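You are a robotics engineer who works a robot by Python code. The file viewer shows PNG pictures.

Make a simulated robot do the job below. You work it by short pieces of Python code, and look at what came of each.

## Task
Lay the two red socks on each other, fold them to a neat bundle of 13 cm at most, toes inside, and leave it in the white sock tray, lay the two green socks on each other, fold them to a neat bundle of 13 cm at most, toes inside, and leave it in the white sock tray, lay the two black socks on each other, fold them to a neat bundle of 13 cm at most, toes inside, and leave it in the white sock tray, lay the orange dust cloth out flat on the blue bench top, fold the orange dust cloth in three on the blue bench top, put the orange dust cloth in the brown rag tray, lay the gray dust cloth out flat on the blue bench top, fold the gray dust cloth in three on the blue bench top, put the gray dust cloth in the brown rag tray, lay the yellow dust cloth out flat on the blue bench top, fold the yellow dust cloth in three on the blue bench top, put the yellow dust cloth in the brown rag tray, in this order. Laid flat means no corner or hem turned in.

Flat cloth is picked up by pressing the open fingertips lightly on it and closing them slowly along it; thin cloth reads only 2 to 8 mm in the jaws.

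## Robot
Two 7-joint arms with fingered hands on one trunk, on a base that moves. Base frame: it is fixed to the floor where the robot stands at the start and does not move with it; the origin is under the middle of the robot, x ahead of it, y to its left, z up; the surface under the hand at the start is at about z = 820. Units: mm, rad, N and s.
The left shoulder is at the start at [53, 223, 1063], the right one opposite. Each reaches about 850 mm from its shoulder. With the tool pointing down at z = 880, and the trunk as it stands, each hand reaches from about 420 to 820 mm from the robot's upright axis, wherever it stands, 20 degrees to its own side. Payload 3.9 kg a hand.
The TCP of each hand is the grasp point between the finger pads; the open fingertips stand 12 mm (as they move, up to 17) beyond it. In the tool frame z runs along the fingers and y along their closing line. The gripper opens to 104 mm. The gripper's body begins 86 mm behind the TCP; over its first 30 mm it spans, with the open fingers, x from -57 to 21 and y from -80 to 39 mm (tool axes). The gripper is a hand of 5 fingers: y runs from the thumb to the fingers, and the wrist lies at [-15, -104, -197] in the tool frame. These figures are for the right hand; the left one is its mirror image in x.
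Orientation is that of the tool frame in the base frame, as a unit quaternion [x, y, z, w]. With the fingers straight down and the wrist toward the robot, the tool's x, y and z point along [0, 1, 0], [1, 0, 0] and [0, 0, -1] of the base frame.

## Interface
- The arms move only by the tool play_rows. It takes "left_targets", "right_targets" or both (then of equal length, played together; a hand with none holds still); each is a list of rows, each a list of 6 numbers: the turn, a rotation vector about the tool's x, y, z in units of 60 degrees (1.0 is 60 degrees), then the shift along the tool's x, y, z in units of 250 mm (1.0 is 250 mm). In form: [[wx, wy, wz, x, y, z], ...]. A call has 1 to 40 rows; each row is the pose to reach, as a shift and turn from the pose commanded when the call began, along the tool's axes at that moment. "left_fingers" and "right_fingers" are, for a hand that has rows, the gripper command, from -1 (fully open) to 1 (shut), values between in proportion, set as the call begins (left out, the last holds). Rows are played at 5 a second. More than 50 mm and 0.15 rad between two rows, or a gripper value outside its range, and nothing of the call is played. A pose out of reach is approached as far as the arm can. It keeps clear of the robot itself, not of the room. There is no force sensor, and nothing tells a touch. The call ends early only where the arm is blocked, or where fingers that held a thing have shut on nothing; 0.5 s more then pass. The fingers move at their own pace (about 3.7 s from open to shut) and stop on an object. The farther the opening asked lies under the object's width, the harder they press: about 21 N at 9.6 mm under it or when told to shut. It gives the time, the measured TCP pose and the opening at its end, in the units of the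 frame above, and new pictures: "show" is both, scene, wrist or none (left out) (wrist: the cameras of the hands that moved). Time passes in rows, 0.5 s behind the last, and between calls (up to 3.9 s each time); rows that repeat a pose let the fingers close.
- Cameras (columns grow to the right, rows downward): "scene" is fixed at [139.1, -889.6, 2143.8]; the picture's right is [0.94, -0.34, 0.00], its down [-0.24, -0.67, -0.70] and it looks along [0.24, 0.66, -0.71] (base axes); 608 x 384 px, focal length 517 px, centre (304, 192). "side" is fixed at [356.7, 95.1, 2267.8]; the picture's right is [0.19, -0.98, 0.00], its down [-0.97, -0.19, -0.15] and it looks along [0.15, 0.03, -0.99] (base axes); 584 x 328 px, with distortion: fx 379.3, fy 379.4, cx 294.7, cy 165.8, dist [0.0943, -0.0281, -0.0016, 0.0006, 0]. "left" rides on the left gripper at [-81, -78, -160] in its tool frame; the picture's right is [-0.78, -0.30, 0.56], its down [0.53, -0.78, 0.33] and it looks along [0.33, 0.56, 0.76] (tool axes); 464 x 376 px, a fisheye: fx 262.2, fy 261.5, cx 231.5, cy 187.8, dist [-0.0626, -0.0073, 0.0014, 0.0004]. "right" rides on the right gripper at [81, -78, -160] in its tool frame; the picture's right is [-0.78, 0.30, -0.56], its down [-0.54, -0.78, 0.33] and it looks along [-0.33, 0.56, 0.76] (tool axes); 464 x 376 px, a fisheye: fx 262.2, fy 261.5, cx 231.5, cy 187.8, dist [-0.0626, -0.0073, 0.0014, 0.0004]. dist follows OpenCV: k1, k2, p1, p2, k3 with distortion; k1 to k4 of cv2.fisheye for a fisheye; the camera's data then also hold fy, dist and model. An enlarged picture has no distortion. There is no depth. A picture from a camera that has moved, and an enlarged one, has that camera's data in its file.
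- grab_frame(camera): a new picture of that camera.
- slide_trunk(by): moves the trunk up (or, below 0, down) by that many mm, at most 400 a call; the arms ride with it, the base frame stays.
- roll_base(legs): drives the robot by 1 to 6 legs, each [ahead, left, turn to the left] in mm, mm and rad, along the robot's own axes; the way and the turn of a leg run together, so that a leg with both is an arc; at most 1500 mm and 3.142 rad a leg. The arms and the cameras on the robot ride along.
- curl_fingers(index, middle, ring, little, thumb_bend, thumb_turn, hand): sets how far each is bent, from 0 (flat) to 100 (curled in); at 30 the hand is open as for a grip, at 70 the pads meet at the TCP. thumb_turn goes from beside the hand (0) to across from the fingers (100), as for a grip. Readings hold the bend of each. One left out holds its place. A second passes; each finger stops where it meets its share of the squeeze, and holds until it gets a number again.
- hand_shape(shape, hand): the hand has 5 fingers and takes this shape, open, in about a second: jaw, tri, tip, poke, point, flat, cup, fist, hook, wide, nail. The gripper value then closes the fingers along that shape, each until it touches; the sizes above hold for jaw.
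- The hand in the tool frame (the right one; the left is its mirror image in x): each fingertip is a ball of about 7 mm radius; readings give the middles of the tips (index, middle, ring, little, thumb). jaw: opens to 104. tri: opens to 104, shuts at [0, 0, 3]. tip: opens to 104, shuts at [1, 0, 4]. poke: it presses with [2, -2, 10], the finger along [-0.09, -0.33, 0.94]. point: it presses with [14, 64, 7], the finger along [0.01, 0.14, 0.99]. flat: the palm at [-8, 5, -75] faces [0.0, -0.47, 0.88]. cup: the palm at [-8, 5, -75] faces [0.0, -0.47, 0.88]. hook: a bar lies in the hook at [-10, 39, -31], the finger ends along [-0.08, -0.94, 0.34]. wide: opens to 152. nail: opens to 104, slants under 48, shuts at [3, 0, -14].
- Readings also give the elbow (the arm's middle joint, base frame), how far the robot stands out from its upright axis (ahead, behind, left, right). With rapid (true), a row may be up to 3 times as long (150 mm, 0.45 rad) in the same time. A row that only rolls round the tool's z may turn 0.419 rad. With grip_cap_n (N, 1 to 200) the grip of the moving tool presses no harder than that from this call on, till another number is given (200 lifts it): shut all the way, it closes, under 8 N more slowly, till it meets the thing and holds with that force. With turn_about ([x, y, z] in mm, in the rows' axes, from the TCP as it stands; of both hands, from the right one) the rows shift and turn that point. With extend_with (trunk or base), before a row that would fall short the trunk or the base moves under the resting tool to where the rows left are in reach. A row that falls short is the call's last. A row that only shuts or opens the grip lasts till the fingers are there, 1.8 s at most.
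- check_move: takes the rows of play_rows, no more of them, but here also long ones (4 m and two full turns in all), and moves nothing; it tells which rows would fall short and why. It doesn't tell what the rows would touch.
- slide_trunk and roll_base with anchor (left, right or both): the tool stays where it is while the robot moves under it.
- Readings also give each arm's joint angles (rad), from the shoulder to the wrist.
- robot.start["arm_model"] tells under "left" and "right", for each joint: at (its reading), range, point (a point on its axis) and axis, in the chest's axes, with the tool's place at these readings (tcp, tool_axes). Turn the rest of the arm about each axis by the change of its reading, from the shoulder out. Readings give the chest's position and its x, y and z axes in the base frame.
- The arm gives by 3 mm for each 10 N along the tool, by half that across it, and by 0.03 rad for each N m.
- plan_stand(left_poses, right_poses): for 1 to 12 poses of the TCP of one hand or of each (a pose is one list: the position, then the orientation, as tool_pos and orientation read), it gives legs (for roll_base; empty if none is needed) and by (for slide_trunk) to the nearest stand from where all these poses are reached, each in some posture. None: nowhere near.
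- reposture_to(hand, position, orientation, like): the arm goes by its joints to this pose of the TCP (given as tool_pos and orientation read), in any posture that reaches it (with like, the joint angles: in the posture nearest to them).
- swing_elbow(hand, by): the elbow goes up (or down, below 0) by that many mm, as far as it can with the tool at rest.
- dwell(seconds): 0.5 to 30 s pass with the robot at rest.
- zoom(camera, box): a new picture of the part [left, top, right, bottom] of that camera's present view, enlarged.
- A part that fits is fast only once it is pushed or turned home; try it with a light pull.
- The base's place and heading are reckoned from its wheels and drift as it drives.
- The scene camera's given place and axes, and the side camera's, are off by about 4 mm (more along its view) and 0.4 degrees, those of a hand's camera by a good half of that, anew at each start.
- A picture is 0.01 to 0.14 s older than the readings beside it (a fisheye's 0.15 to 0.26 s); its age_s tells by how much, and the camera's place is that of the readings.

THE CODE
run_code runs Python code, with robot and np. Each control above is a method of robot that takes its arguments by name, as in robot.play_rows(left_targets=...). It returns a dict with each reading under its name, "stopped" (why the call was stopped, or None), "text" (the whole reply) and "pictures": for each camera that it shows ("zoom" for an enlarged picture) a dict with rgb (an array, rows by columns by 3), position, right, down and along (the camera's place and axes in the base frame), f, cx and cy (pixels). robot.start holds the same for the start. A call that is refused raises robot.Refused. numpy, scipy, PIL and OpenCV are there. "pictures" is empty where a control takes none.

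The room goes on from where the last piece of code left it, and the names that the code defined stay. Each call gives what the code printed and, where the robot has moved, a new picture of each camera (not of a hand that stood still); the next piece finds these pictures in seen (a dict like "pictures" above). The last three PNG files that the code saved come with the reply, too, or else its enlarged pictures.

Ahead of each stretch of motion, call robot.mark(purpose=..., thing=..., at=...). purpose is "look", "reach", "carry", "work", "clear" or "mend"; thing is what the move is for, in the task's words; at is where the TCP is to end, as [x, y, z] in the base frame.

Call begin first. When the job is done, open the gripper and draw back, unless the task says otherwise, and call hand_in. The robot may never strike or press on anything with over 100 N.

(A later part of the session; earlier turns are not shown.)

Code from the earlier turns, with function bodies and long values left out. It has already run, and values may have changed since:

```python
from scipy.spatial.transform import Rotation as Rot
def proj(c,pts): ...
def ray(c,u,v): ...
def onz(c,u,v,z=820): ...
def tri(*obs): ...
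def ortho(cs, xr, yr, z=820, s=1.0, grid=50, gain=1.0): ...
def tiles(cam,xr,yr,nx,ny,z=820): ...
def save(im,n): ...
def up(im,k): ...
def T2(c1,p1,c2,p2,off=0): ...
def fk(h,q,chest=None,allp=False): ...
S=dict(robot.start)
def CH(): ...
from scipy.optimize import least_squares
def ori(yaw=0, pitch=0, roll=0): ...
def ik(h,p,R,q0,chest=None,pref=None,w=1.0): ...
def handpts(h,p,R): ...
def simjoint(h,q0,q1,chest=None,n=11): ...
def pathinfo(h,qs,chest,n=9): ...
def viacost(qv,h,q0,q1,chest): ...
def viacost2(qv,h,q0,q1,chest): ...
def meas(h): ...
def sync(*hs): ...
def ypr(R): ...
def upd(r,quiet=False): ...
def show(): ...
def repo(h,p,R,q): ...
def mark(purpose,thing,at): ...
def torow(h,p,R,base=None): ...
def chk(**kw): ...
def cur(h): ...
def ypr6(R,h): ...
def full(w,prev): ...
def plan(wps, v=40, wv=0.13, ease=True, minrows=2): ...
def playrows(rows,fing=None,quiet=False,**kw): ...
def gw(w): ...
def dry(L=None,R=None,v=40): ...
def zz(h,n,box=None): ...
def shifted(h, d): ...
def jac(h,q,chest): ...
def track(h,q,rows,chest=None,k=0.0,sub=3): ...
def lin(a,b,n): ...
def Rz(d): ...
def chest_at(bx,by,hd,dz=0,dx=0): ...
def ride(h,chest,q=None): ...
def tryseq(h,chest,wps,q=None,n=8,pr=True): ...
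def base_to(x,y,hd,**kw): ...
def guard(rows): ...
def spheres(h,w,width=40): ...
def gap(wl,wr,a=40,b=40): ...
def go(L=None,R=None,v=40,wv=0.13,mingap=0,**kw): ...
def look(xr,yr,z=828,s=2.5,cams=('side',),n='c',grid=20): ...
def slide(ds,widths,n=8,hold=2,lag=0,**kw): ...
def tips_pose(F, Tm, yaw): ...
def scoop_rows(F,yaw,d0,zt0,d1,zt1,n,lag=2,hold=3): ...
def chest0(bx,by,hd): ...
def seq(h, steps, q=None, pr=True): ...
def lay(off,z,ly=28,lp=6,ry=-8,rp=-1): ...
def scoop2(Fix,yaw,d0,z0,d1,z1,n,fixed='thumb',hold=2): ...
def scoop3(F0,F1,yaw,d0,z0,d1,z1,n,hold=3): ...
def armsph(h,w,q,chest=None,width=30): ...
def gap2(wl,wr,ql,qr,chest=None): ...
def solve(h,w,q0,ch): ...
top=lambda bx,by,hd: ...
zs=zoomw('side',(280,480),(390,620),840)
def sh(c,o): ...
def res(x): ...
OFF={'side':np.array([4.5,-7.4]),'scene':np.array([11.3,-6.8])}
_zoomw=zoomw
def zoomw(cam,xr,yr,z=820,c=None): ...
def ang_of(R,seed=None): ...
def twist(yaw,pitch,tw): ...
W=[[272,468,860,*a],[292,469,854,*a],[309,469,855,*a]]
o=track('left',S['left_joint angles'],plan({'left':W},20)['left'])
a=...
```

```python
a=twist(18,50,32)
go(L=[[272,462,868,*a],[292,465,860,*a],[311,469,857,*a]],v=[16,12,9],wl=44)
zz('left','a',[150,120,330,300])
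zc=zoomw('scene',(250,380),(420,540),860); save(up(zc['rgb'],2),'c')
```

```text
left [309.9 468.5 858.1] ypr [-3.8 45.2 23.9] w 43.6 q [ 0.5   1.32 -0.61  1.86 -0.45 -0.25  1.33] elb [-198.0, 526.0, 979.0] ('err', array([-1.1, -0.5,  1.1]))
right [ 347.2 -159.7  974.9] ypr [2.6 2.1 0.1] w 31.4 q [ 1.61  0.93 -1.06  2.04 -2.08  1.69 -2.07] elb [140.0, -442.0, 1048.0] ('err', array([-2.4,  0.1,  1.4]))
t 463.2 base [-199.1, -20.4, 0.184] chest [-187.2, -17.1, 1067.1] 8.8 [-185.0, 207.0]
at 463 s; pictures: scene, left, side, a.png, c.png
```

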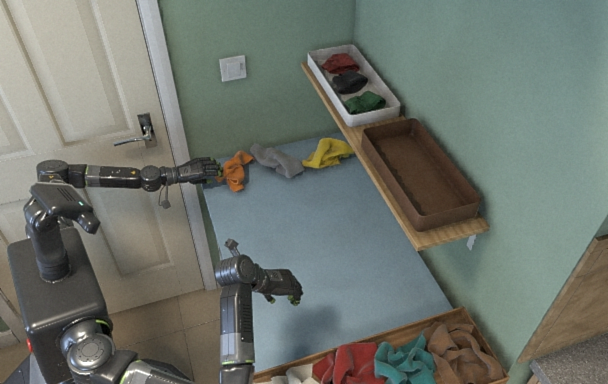

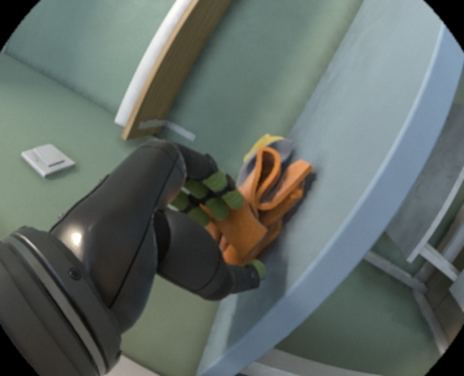

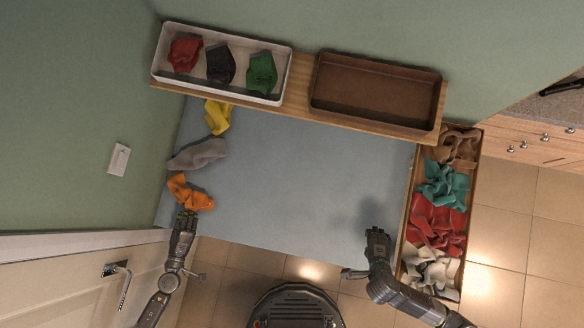

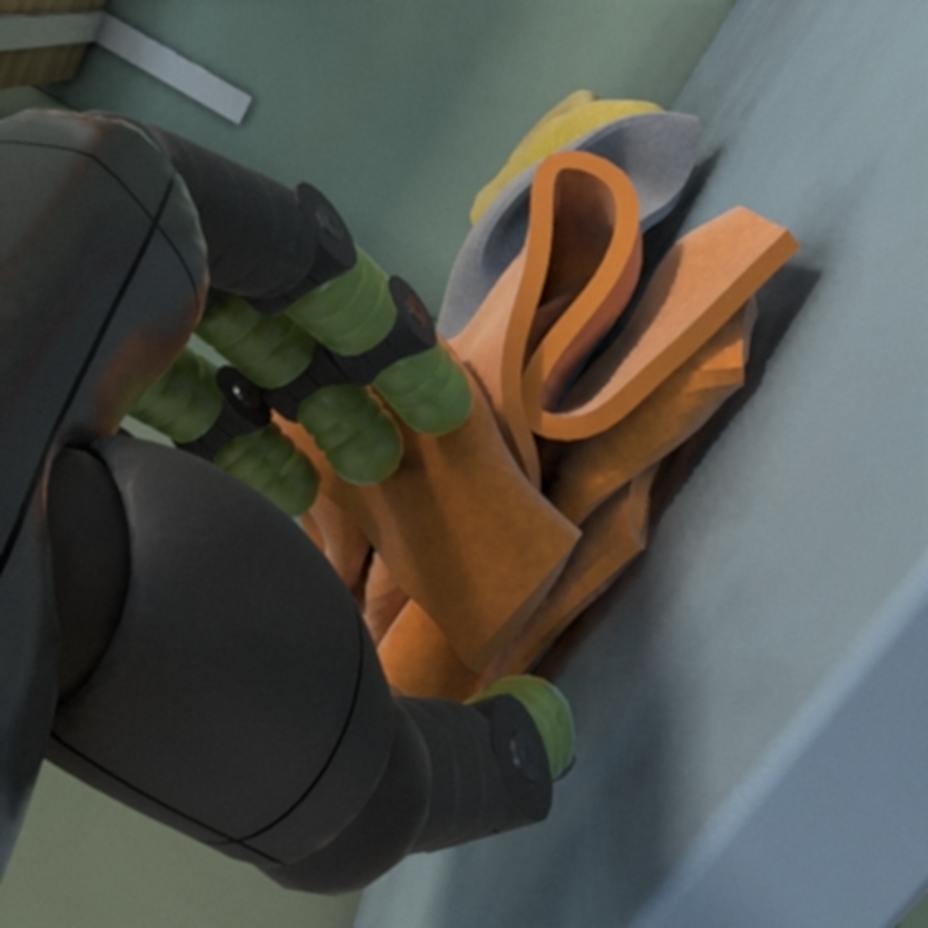

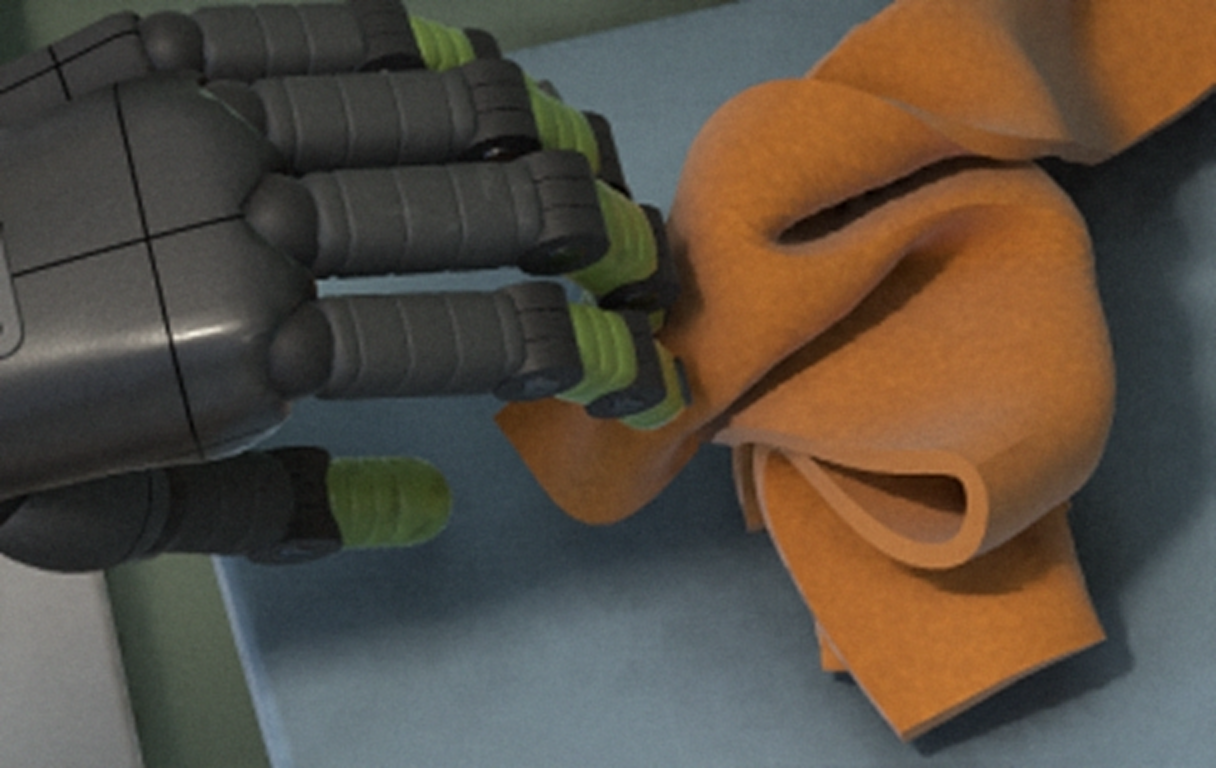

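```python
za=zz('left','a',[150,120,330,300])
def intool(h,p): w=cur(h); return (ori(*w[3:]).T@(np.array(p)-np.array(S[h+'_tool_pos']))).round(1)
for a_,c_ in (((478,675),(497,415)),((580,532),(600,523)),((800,245),(905,740))):
    p,e=T2(za,a_,zc,c_); print(p,e,intool('left',p))
print(S['left_fingertips'])
```

```text
[309.7 484.3 842.4] [2.6, 2.6] [  8.  -15.6  13.7]
[320.4 456.6 838.7] [1.8, 1.8] [-18.1  -1.4  17.3]
[358.5 400.4 825.9] [1.4, 1.4] [-72.2  35.1  40. ]
[[-6.9, 28.7, 3.7], [10.6, 28.7, 3.8], [26.6, 28.3, 0.7], [43.1, 31.3, -12.4], [-0.1, -29.6, 3.4]]
at 463 s; pictures: a.png
```

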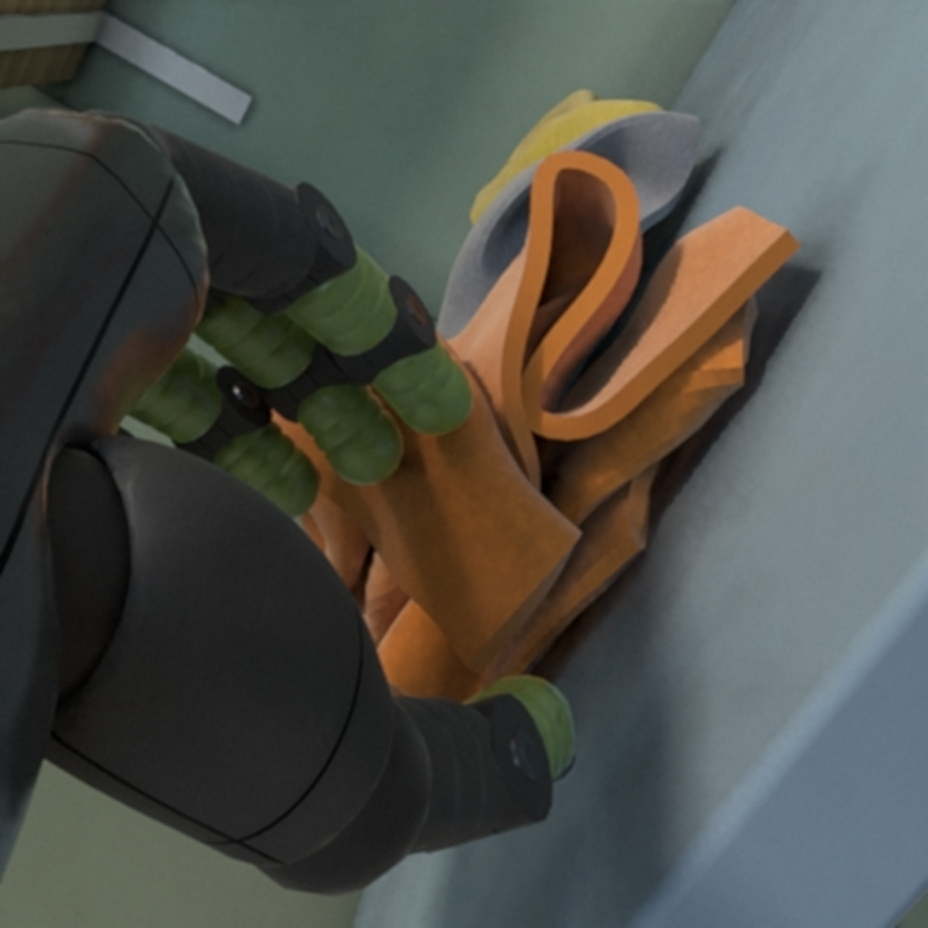

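```python
r=robot.curl_fingers(index=8,middle=8,ring=8,little=8,hand='left'); upd(r); print(S['left_fingertips'],S['left_bend'])
za=zz('left','a',[150,120,330,300])
zc=zoomw('scene',(250,380),(420,540),860); save(up(zc['rgb'],2),'c')
```

```text
left [310.3 468.4 858.7] ypr [-3.8 45.2 23.9] w 88.4 q [ 0.51  1.31 -0.61  1.86 -0.45 -0.25  1.32] elb [-198.0, 526.0, 979.0] ('err', array([-0.7, -0.6,  1.7]))
right [ 347.1 -159.8  974.9] ypr [2.6 2.1 0.1] w 31.4 q [ 1.61  0.93 -1.06  2.04 -2.08  1.69 -2.07] elb [140.0, -442.0, 1048.0] ('err', array([-2.5,  0. ,  1.4]))
t 464.5 base [-199.1, -20.4, 0.184] chest [-187.2, -17.1, 1067.1] 8.8 [-185.0, 207.0]
[[-8.4, 73.1, -5.1], [10.7, 72.8, 0.5], [30.5, 72.6, -7.1], [47.9, 62.5, -22.4], [-0.1, -29.6, 3.4]] [21.0, 22.0, 22.0, 23.0, 53.0, 100.0]
at 465 s; pictures: scene, left, side, a.png, c.png
```

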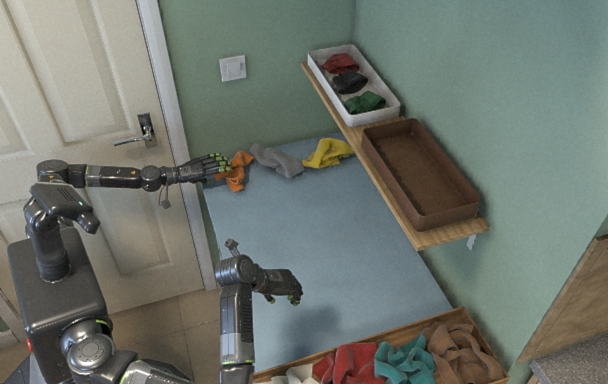

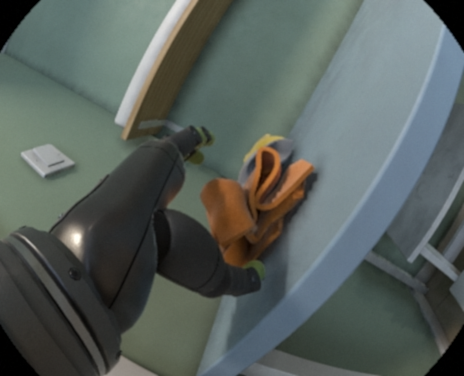

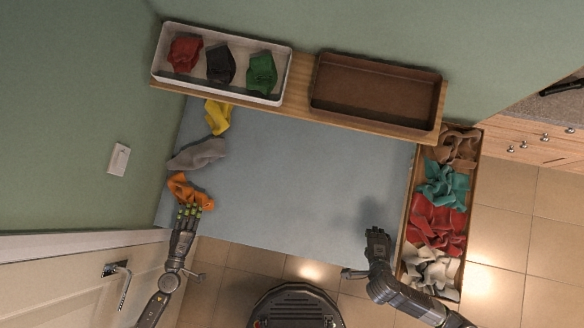

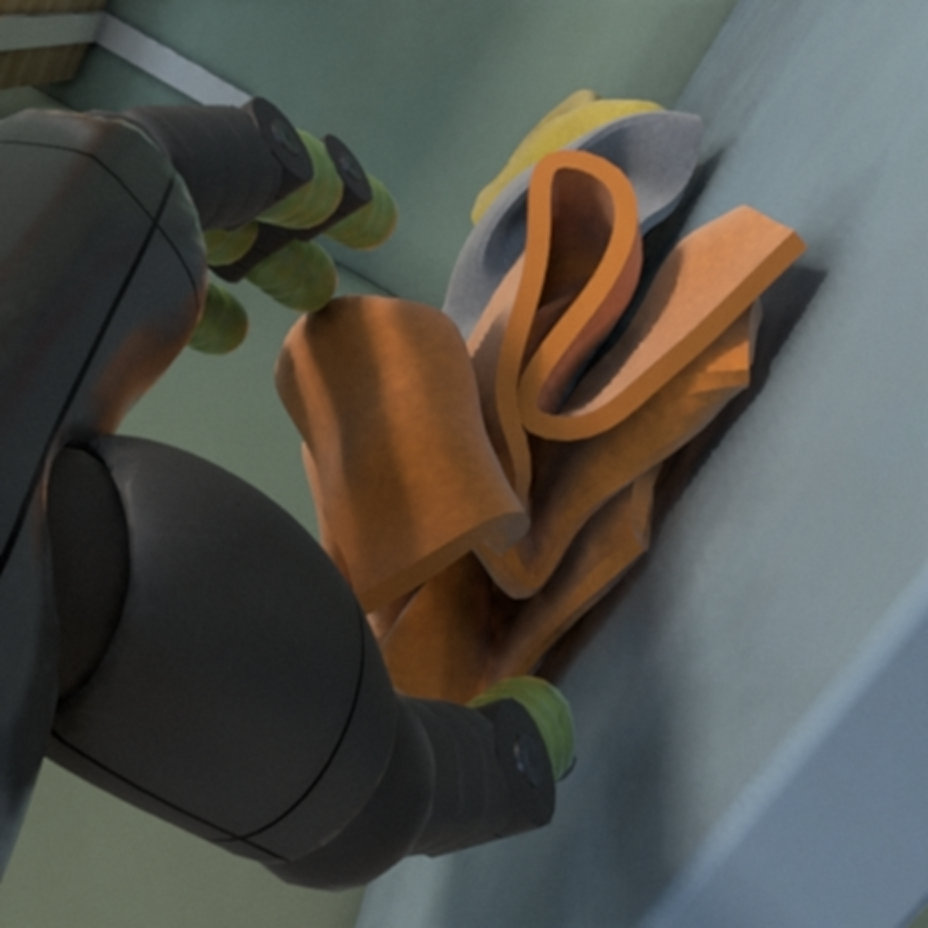

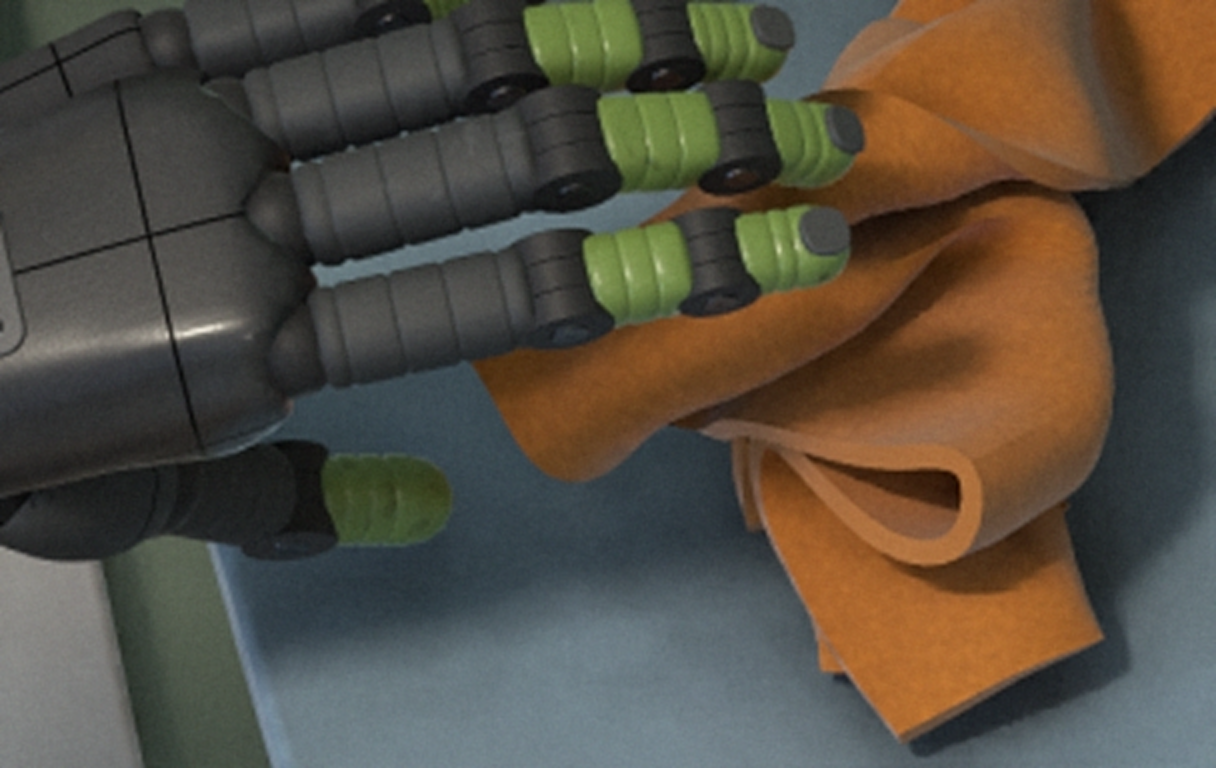

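```python
b,e=T2(za,(526,522),zc,(572,478)); print(b,e,intool('left',b))
o,d=ray(za,357/2,606/2)
for t in range(170,215,5):
    p=o+d*t; print(t,p.round(1),round(np.linalg.norm(p-b),1),intool('left',p),(proj(zc,p)*2).round())
```

```text
[317.3 458.5 848.6] [2.0, 2.0] [-12.7   1.5   9.2]
170 [283.  466.6 866.5] 39.5 [ -0.2 -13.  -25.3] [358. 431.]
175 [287.3 469.1 866.2] 36.3 [  2.2 -11.1 -21.4] [380. 417.]
180 [291.6 471.5 865.8] 33.6 [  4.6  -9.1 -17.4] [401. 403.]
185 [296.  474.  865.5] 31.4 [  7.   -7.2 -13.5] [423. 389.]
190 [300.3 476.5 865.2] 29.8 [ 9.4 -5.3 -9.6] [445. 375.]
195 [304.6 479.  864.9] 29.1 [11.8 -3.4 -5.6] [466. 361.]
200 [308.9 481.5 864.6] 29.2 [14.2 -1.5 -1.7] [488. 347.]
205 [313.3 484.  864.3] 30.2 [16.7  0.4  2.3] [509. 333.]
210 [317.6 486.5 864. ] 31.9 [19.1  2.3  6.2] [531. 319.]
at 465 s; pictures: none, as the robot has not moved
```

```python
r=robot.curl_fingers(thumb_bend=68,hand='left'); upd(r,True); print(S['left_fingertips'],S['left_bend'])
go(L=[[322,475,864],[324,476,872],[321,476,887]],v=9)
za=zz('left','a',[150,120,330,300])
zc=zoomw('scene',(250,380),(420,540),870); save(up(zc['rgb'],2),'c'); print(S['left_fingertips'],S['left_bend'])
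```

```text
[[-10.4, 87.7, -14.1], [10.6, 95.1, -9.7], [31.1, 88.9, -15.2], [50.9, 72.4, -31.1], [-8.2, -21.6, 6.4]] [7.0, 8.0, 8.0, 8.0, 79.0, 100.0]
left [320.2 475.2 888.5] ypr [-3.7 45.3 23.9] w 102.0 q [ 0.72  1.36 -0.77  1.85 -0.26 -0.24  1.21] elb [-190.0, 531.0, 999.0] ('err', array([-0.8, -0.8,  1.5]))
right [ 347.2 -159.7  974.9] ypr [ 2.6  2.1 -0. ] w 31.4 q [ 1.61  0.93 -1.06  2.04 -2.08  1.69 -2.07] elb [140.0, -442.0, 1048.0] ('err', array([-2.4,  0.1,  1.4]))
t 468.4 base [-199.1, -20.4, 0.184] chest [-187.2, -17.1, 1067.1] 8.8 [-185.0, 207.0]
[[-10.4, 87.7, -14.1], [10.6, 95.1, -9.7], [31.1, 88.9, -15.2], [50.9, 72.4, -31.1], [0.6, -25.7, 7.0]] [7.0, 8.0, 8.0, 8.0, 33.0, 100.0]
at 468 s; pictures: scene, left, side, a.png, c.png
```

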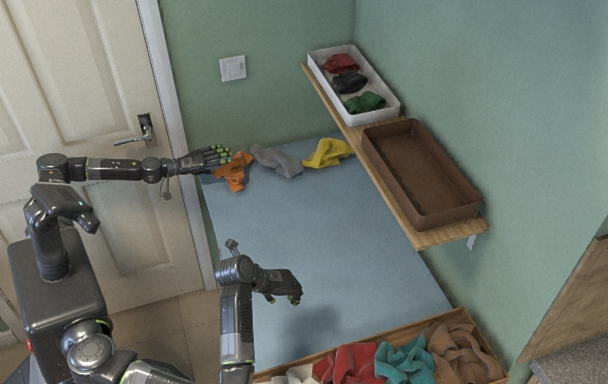

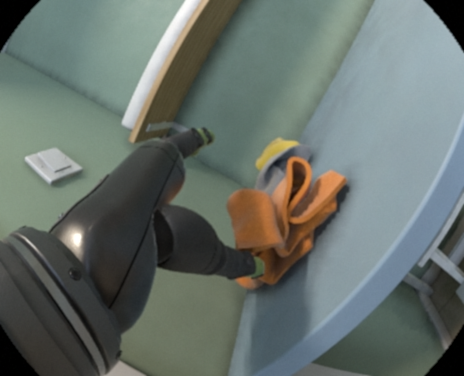

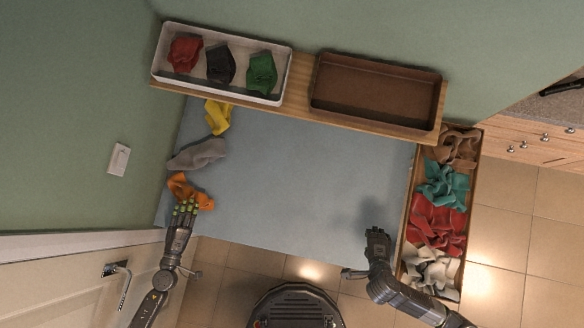

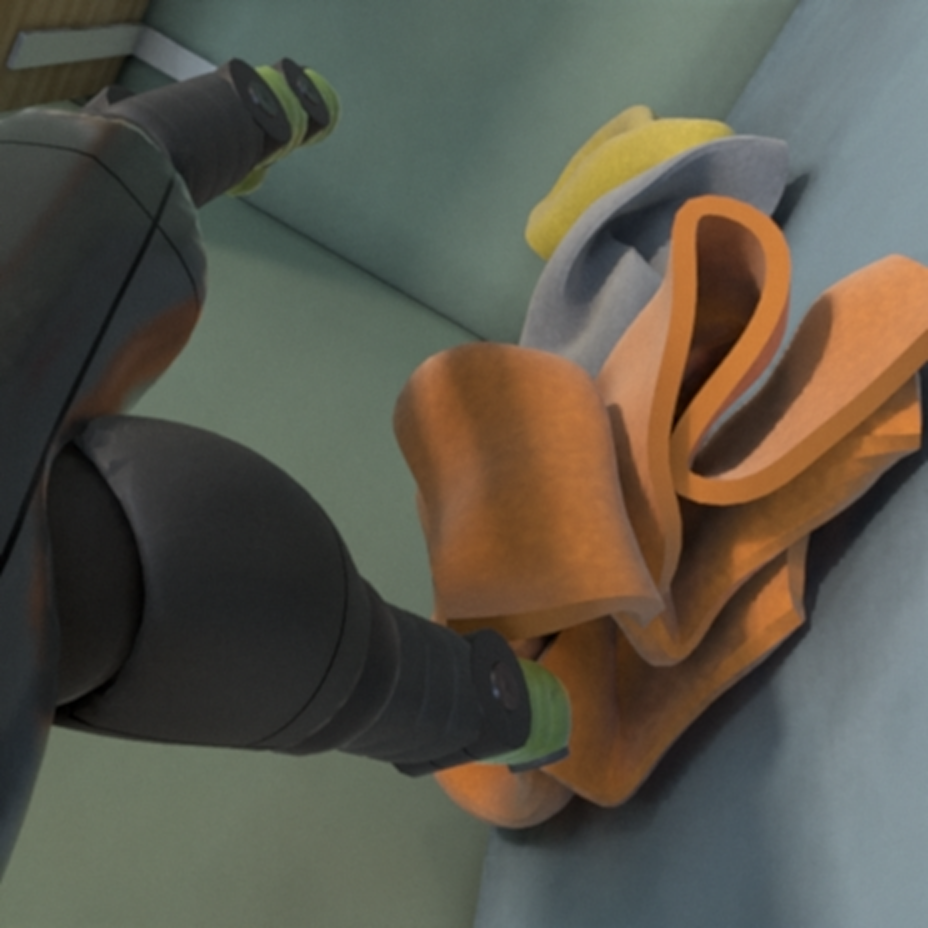

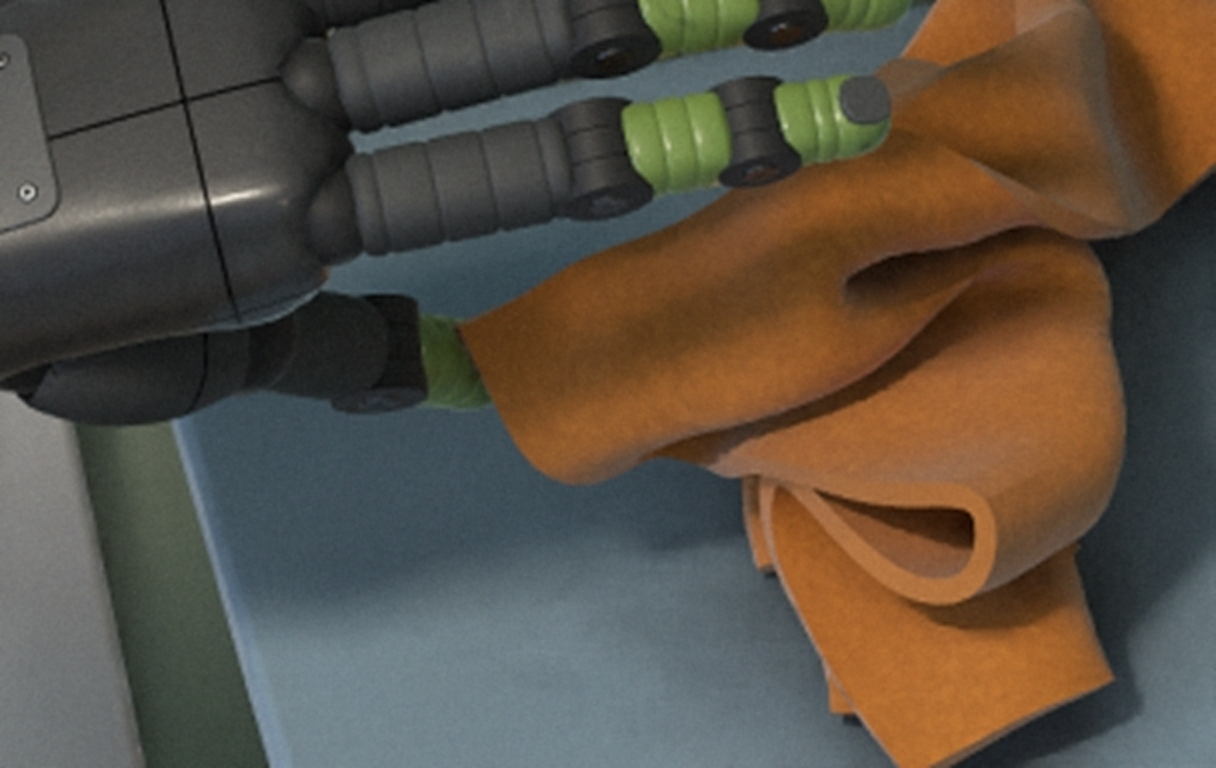

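```python
r=robot.curl_fingers(index=50,middle=50,ring=50,little=50,hand='left'); upd(r,True); print(S['left_fingertips'],S['left_bend'])
c=cur('left')
playrows({'left':np.array([c+np.array([3,1.5,-1,0,0,0])*s for s in (.3,.6,1,1,1,1,1,1)])},{'left':1})
print(S['left_fingertips'],S['left_bend'])
za=zz('left','a',[150,120,330,300])
zc=zoomw('scene',(250,380),(420,540),870); save(up(zc['rgb'],2),'c')
```

```text
[[-7.2, 49.3, 3.7], [10.2, 51.2, 7.4], [27.6, 49.5, 4.1], [44.4, 44.8, -12.6], [0.4, -23.8, 6.0]] [37.0, 35.0, 37.0, 41.0, 68.0, 100.0]
left [323.  476.7 887.7] ypr [-3.8 45.2 23.9] w 5.3 q [ 0.73  1.35 -0.78  1.84 -0.25 -0.23  1.2 ] elb [-187.0, 530.0, 997.0] ('err', array([-1. , -0.8,  1.7]))
right [ 347.1 -159.7  975. ] ypr [2.6 2.1 0.1] w 31.4 q [ 1.61  0.93 -1.06  2.04 -2.08  1.69 -2.07] elb [140.0, -442.0, 1048.0] ('err', array([-2.5,  0.1,  1.5]))
t 472.0 base [-199.1, -20.4, 0.184] chest [-187.2, -17.1, 1067.1] 8.8 [-185.0, 207.0]
[[-5.7, 17.5, 4.2], [11.7, 25.0, 3.7], [26.9, 25.5, 0.5], [43.8, 17.0, -12.1], [0.4, -1.6, 3.5]] [62.0, 56.0, 56.0, 64.0, 33.0, 100.0]
at 473 s; pictures: scene, left, side, a.png, c.png
```

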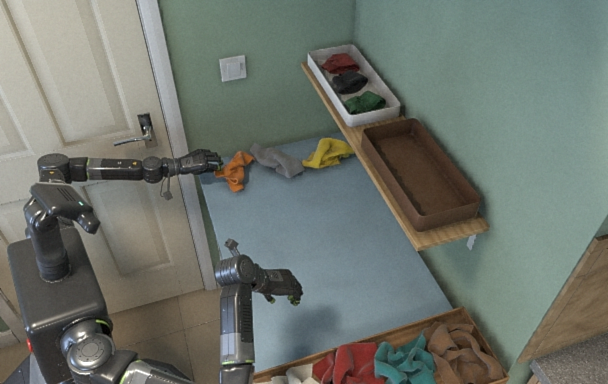

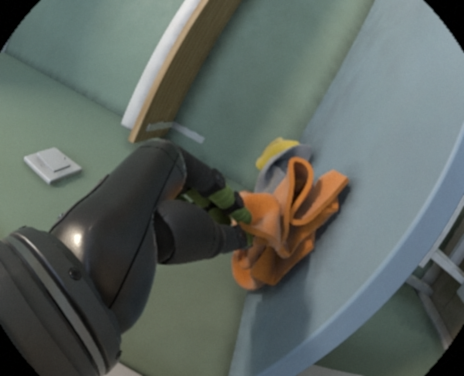

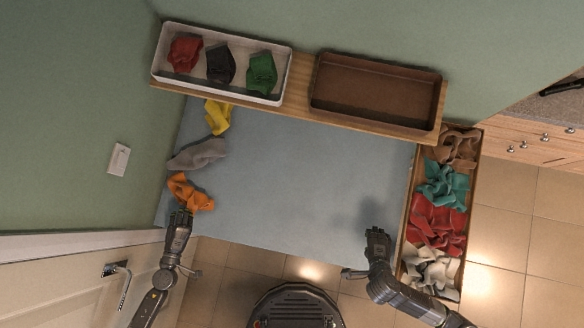

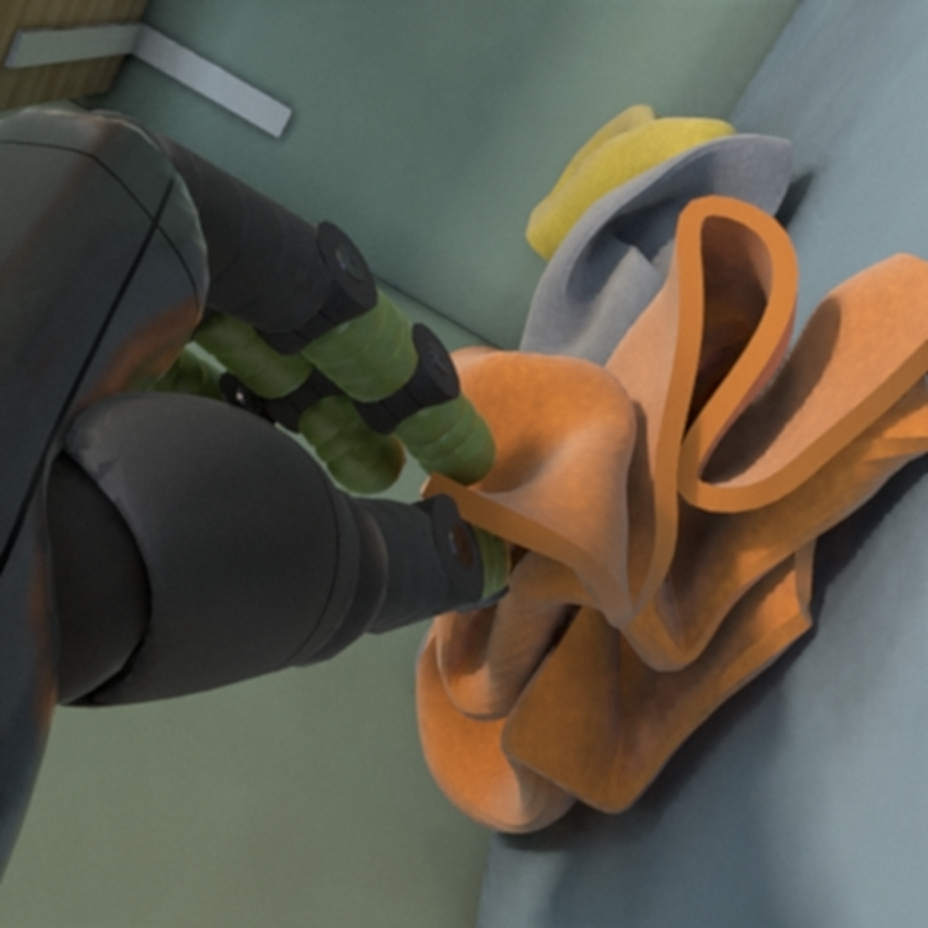

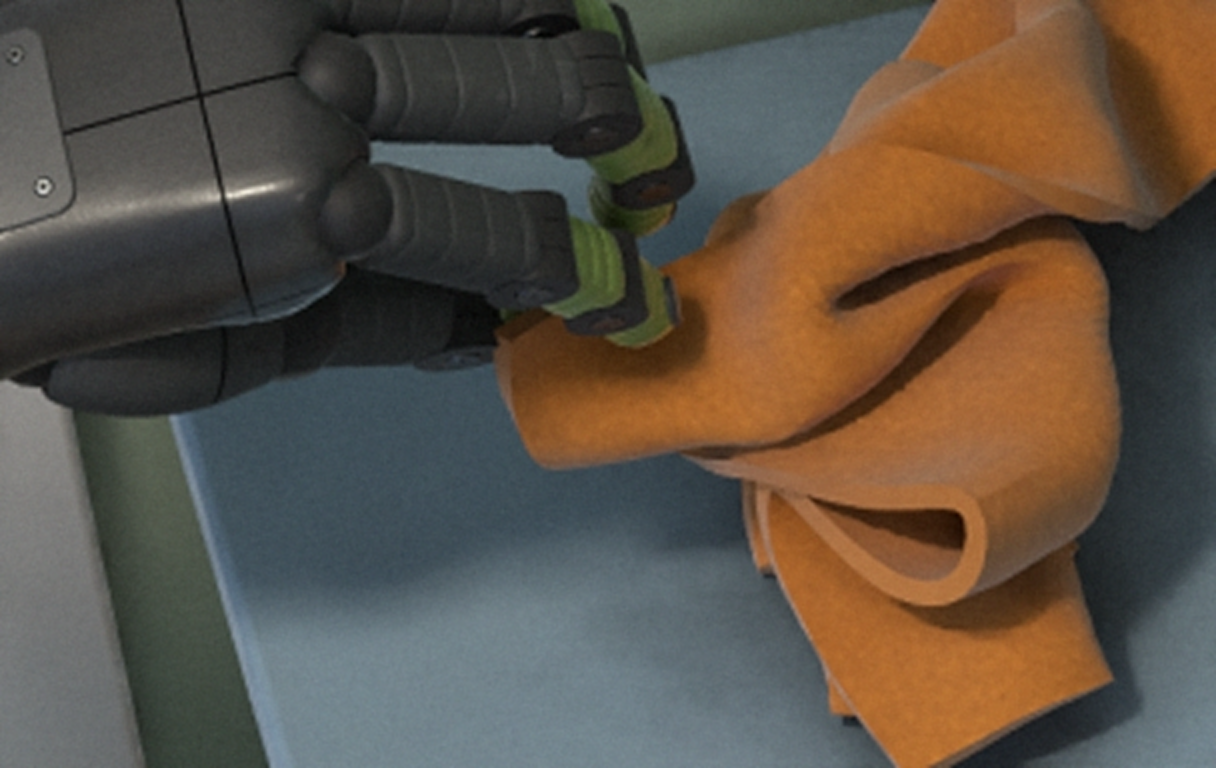

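```python
r=robot.dwell(seconds=0.5); upd(r); print(S['left_fingertips'],S['left_bend'])
za=zz('left','a',[190,180,290,280])
zc=zoomw('scene',(290,360),(450,510),885); save(up(zc['rgb'],2),'c')
```

```text
left [323.  476.6 887.7] ypr [-3.8 45.2 23.9] w 0.0 q [ 0.73  1.35 -0.78  1.84 -0.25 -0.23  1.2 ] elb [-187.0, 530.0, 997.0] ('err', array([-1. , -0.9,  1.7]))
right [ 347.1 -159.7  975. ] ypr [2.6 2.1 0.1] w 31.4 q [ 1.61  0.93 -1.06  2.04 -2.08  1.69 -2.07] elb [140.0, -442.0, 1048.0] ('err', array([-2.5,  0.1,  1.5]))
t 473.1 base [-199.1, -20.4, 0.184] chest [-187.2, -17.1, 1067.1] 8.8 [-185.0, 207.0]
[[-5.5, 10.9, 5.4], [11.3, 7.9, 4.2], [27.2, 9.2, 1.3], [43.3, 2.1, -11.6], [0.5, -4.0, 3.6]] [65.0, 69.0, 69.0, 72.0, 32.0, 100.0]
at 473 s; pictures: scene, side, a.png, c.png
```

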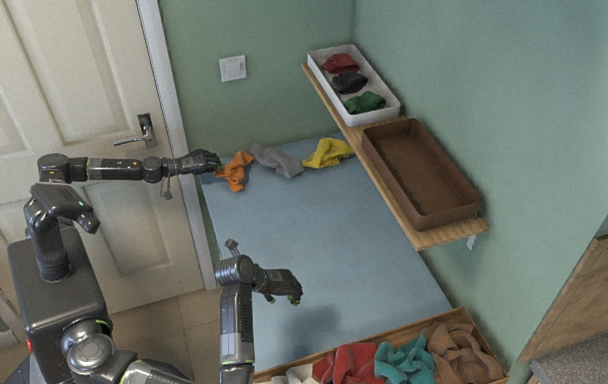

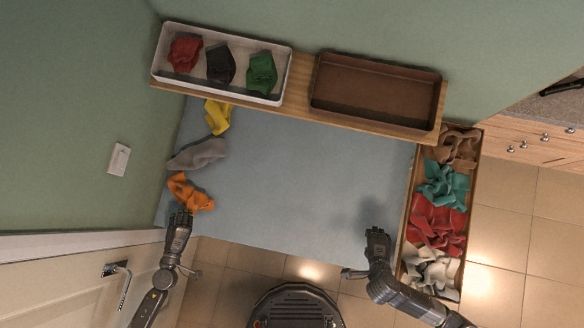

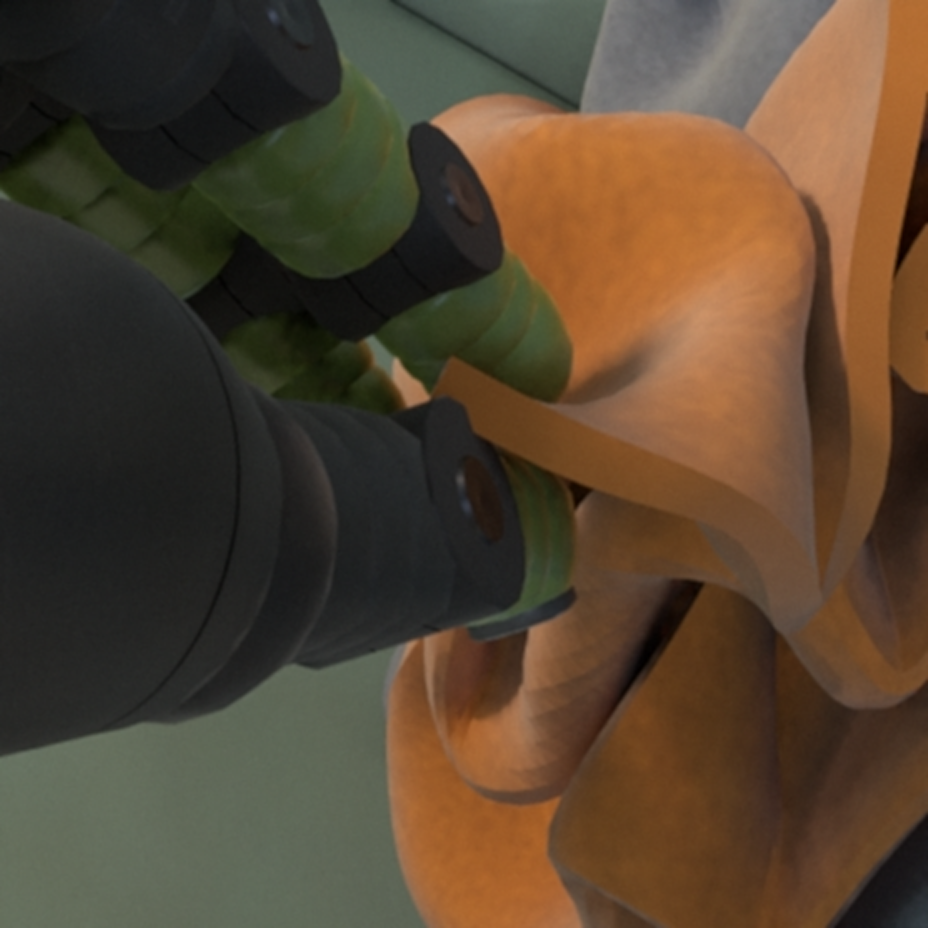

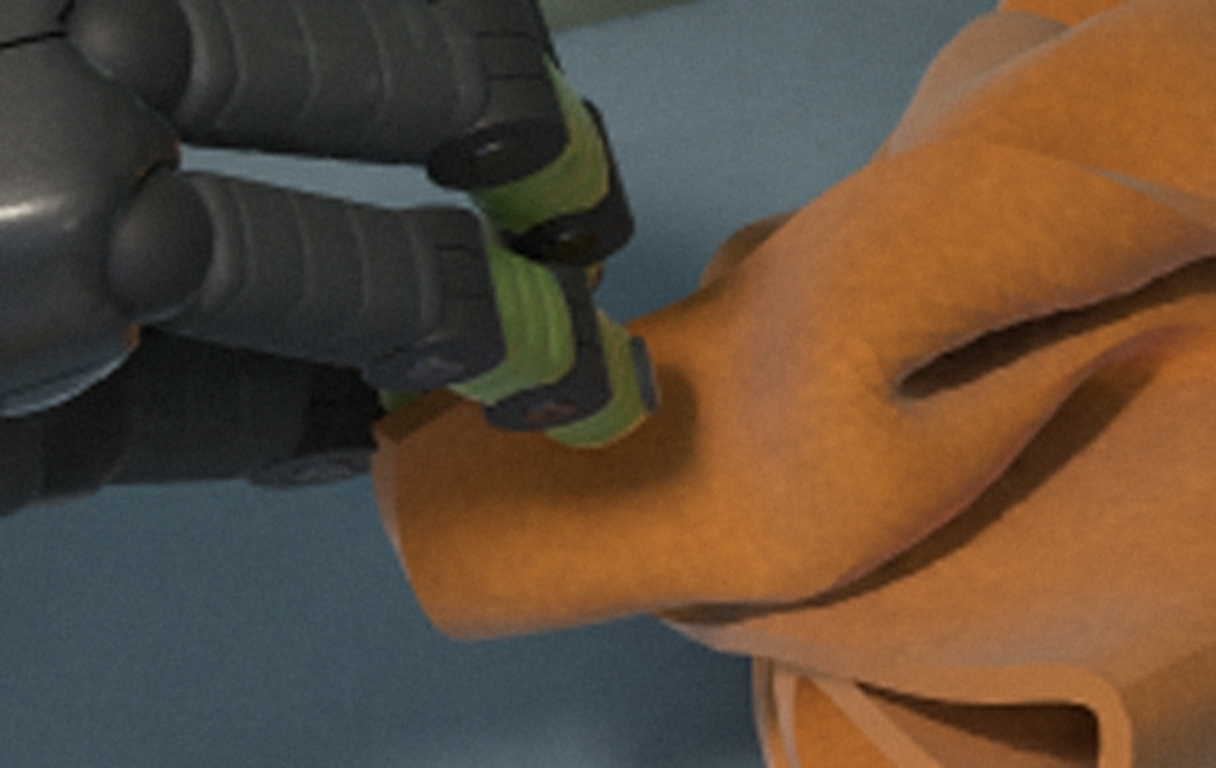

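```python
mark('carry','orange dust cloth',[420,150,1250])
go(L=[[335,465,950,0,40,14],[360,420,1060,3,33,5],[395,290,1190,2,30,0],[420,170,1250,0,28,0]],v=[22,32,32,28])
zc=zoomw('scene',(300,540),(60,330),1050); save(up(zc['rgb'],2),'c')
zc=robot.zoom(camera='scene',box=[215,70,345,270])['pictures']['zoom']; zc=sh(zc,OFF['scene']); save(up(zc['rgb'],2),'c')
zs=zoomw('side',(300,540),(40,330),1000); save(up(zs['rgb'],2),'b')
za=zz('left','a',[130,100,400,370])
```

```text
GUARD [('left', 'handle', array([ -70.,  514., 1064.]))] ('left', 'handle', array([ -70.,  514., 1064.])) 1
Traceback (most recent call last):
  File "code152", line 2, in <module>
    go(L=[[335,465,950,0,40,14],[360,420,1060,3,33,5],[395,290,1190,2,30,0],[420,170,1250,0,28,0]],v=[22,32,32,28])
    ~~^^^^^^^^^^^^^^^^^^^^^^^^^^^^^^^^^^^^^^^^^^^^^^^^^^^^^^^^^^^^^^^^^^^^^^^^^^^^^^^^^^^^^^^^^^^^^^^^^^^^^^^^^^^^^
  File "code39", line 9, in go
    return _go(L=L,R=R,v=v,wv=wv,**kw)
  File "code28", line 24, in go
    if not force: raise RuntimeError('guard')
                  ^^^^^^^^^^^^^^^^^^^^^^^^^^^
RuntimeError: guard
at 473 s; pictures: none, as the robot has not moved
```

```python
go(L=[[335,455,950,0,40,14],[365,385,1055,3,33,5],[400,270,1190,2,30,0],[420,170,1250,0,28,0]],v=[22,32,32,28])
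zc=robot.zoom(camera='scene',box=[215,70,345,270])['pictures']['zoom']; zc=sh(zc,OFF['scene']); save(up(zc['rgb'],2),'c')
zs=zoomw('side',(300,540),(40,330),1000); save(up(zs['rgb'],2),'b')
za=zz('left','a',[130,100,400,370])
```

```text
GUARD [('left', 'handle', array([ -52.,  506., 1058.]))] ('left', 'handle', array([ -52.,  506., 1058.])) 1
Traceback (most recent call last):
  File "code153", line 1, in <module>
    go(L=[[335,455,950,0,40,14],[365,385,1055,3,33,5],[400,270,1190,2,30,0],[420,170,1250,0,28,0]],v=[22,32,32,28])
    ~~^^^^^^^^^^^^^^^^^^^^^^^^^^^^^^^^^^^^^^^^^^^^^^^^^^^^^^^^^^^^^^^^^^^^^^^^^^^^^^^^^^^^^^^^^^^^^^^^^^^^^^^^^^^^^
  File "code39", line 9, in go
    return _go(L=L,R=R,v=v,wv=wv,**kw)
  File "code28", line 24, in go
    if not force: raise RuntimeError('guard')
                  ^^^^^^^^^^^^^^^^^^^^^^^^^^^
RuntimeError: guard
at 473 s; pictures: none, as the robot has not moved
```

```python
go(L=[[328,440,945,2,40,14],[350,345,1040,6,33,5],[392,245,1175,3,30,0],[420,170,1250,0,28,0]],v=[22,30,32,28])
zc=robot.zoom(camera='scene',box=[215,70,345,270])['pictures']['zoom']; zc=sh(zc,OFF['scene']); save(up(zc['rgb'],2),'c')
zs=zoomw('side',(300,540),(40,330),1000); save(up(zs['rgb'],2),'b')
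za=zz('left','a',[130,100,400,370])
```

```text
left [ 418.7  169.5 1251.5] ypr [ 0.1 28.4  0.2] w 0.0 q [ 2.04  0.34 -0.98  1.31  0.9  -1.46  0.65] elb [85.0, 353.0, 1171.0] ('err', array([-1.3, -0.5,  1.5]))
right [ 347.7 -161.2  974.4] ypr [2.6 2.1 0.1] w 31.4 q [ 1.61  0.93 -1.06  2.04 -2.08  1.69 -2.06] elb [140.0, -443.0, 1049.0] ('err', array([-1.9, -1.4,  0.9]))
t 478.2 base [-199.1, -20.4, 0.184] chest [-186.1, -18.5, 1067.8] 8.8 [-185.0, 207.0]
at 480 s; pictures: scene, left, side, c.png, b.png, a.png
```

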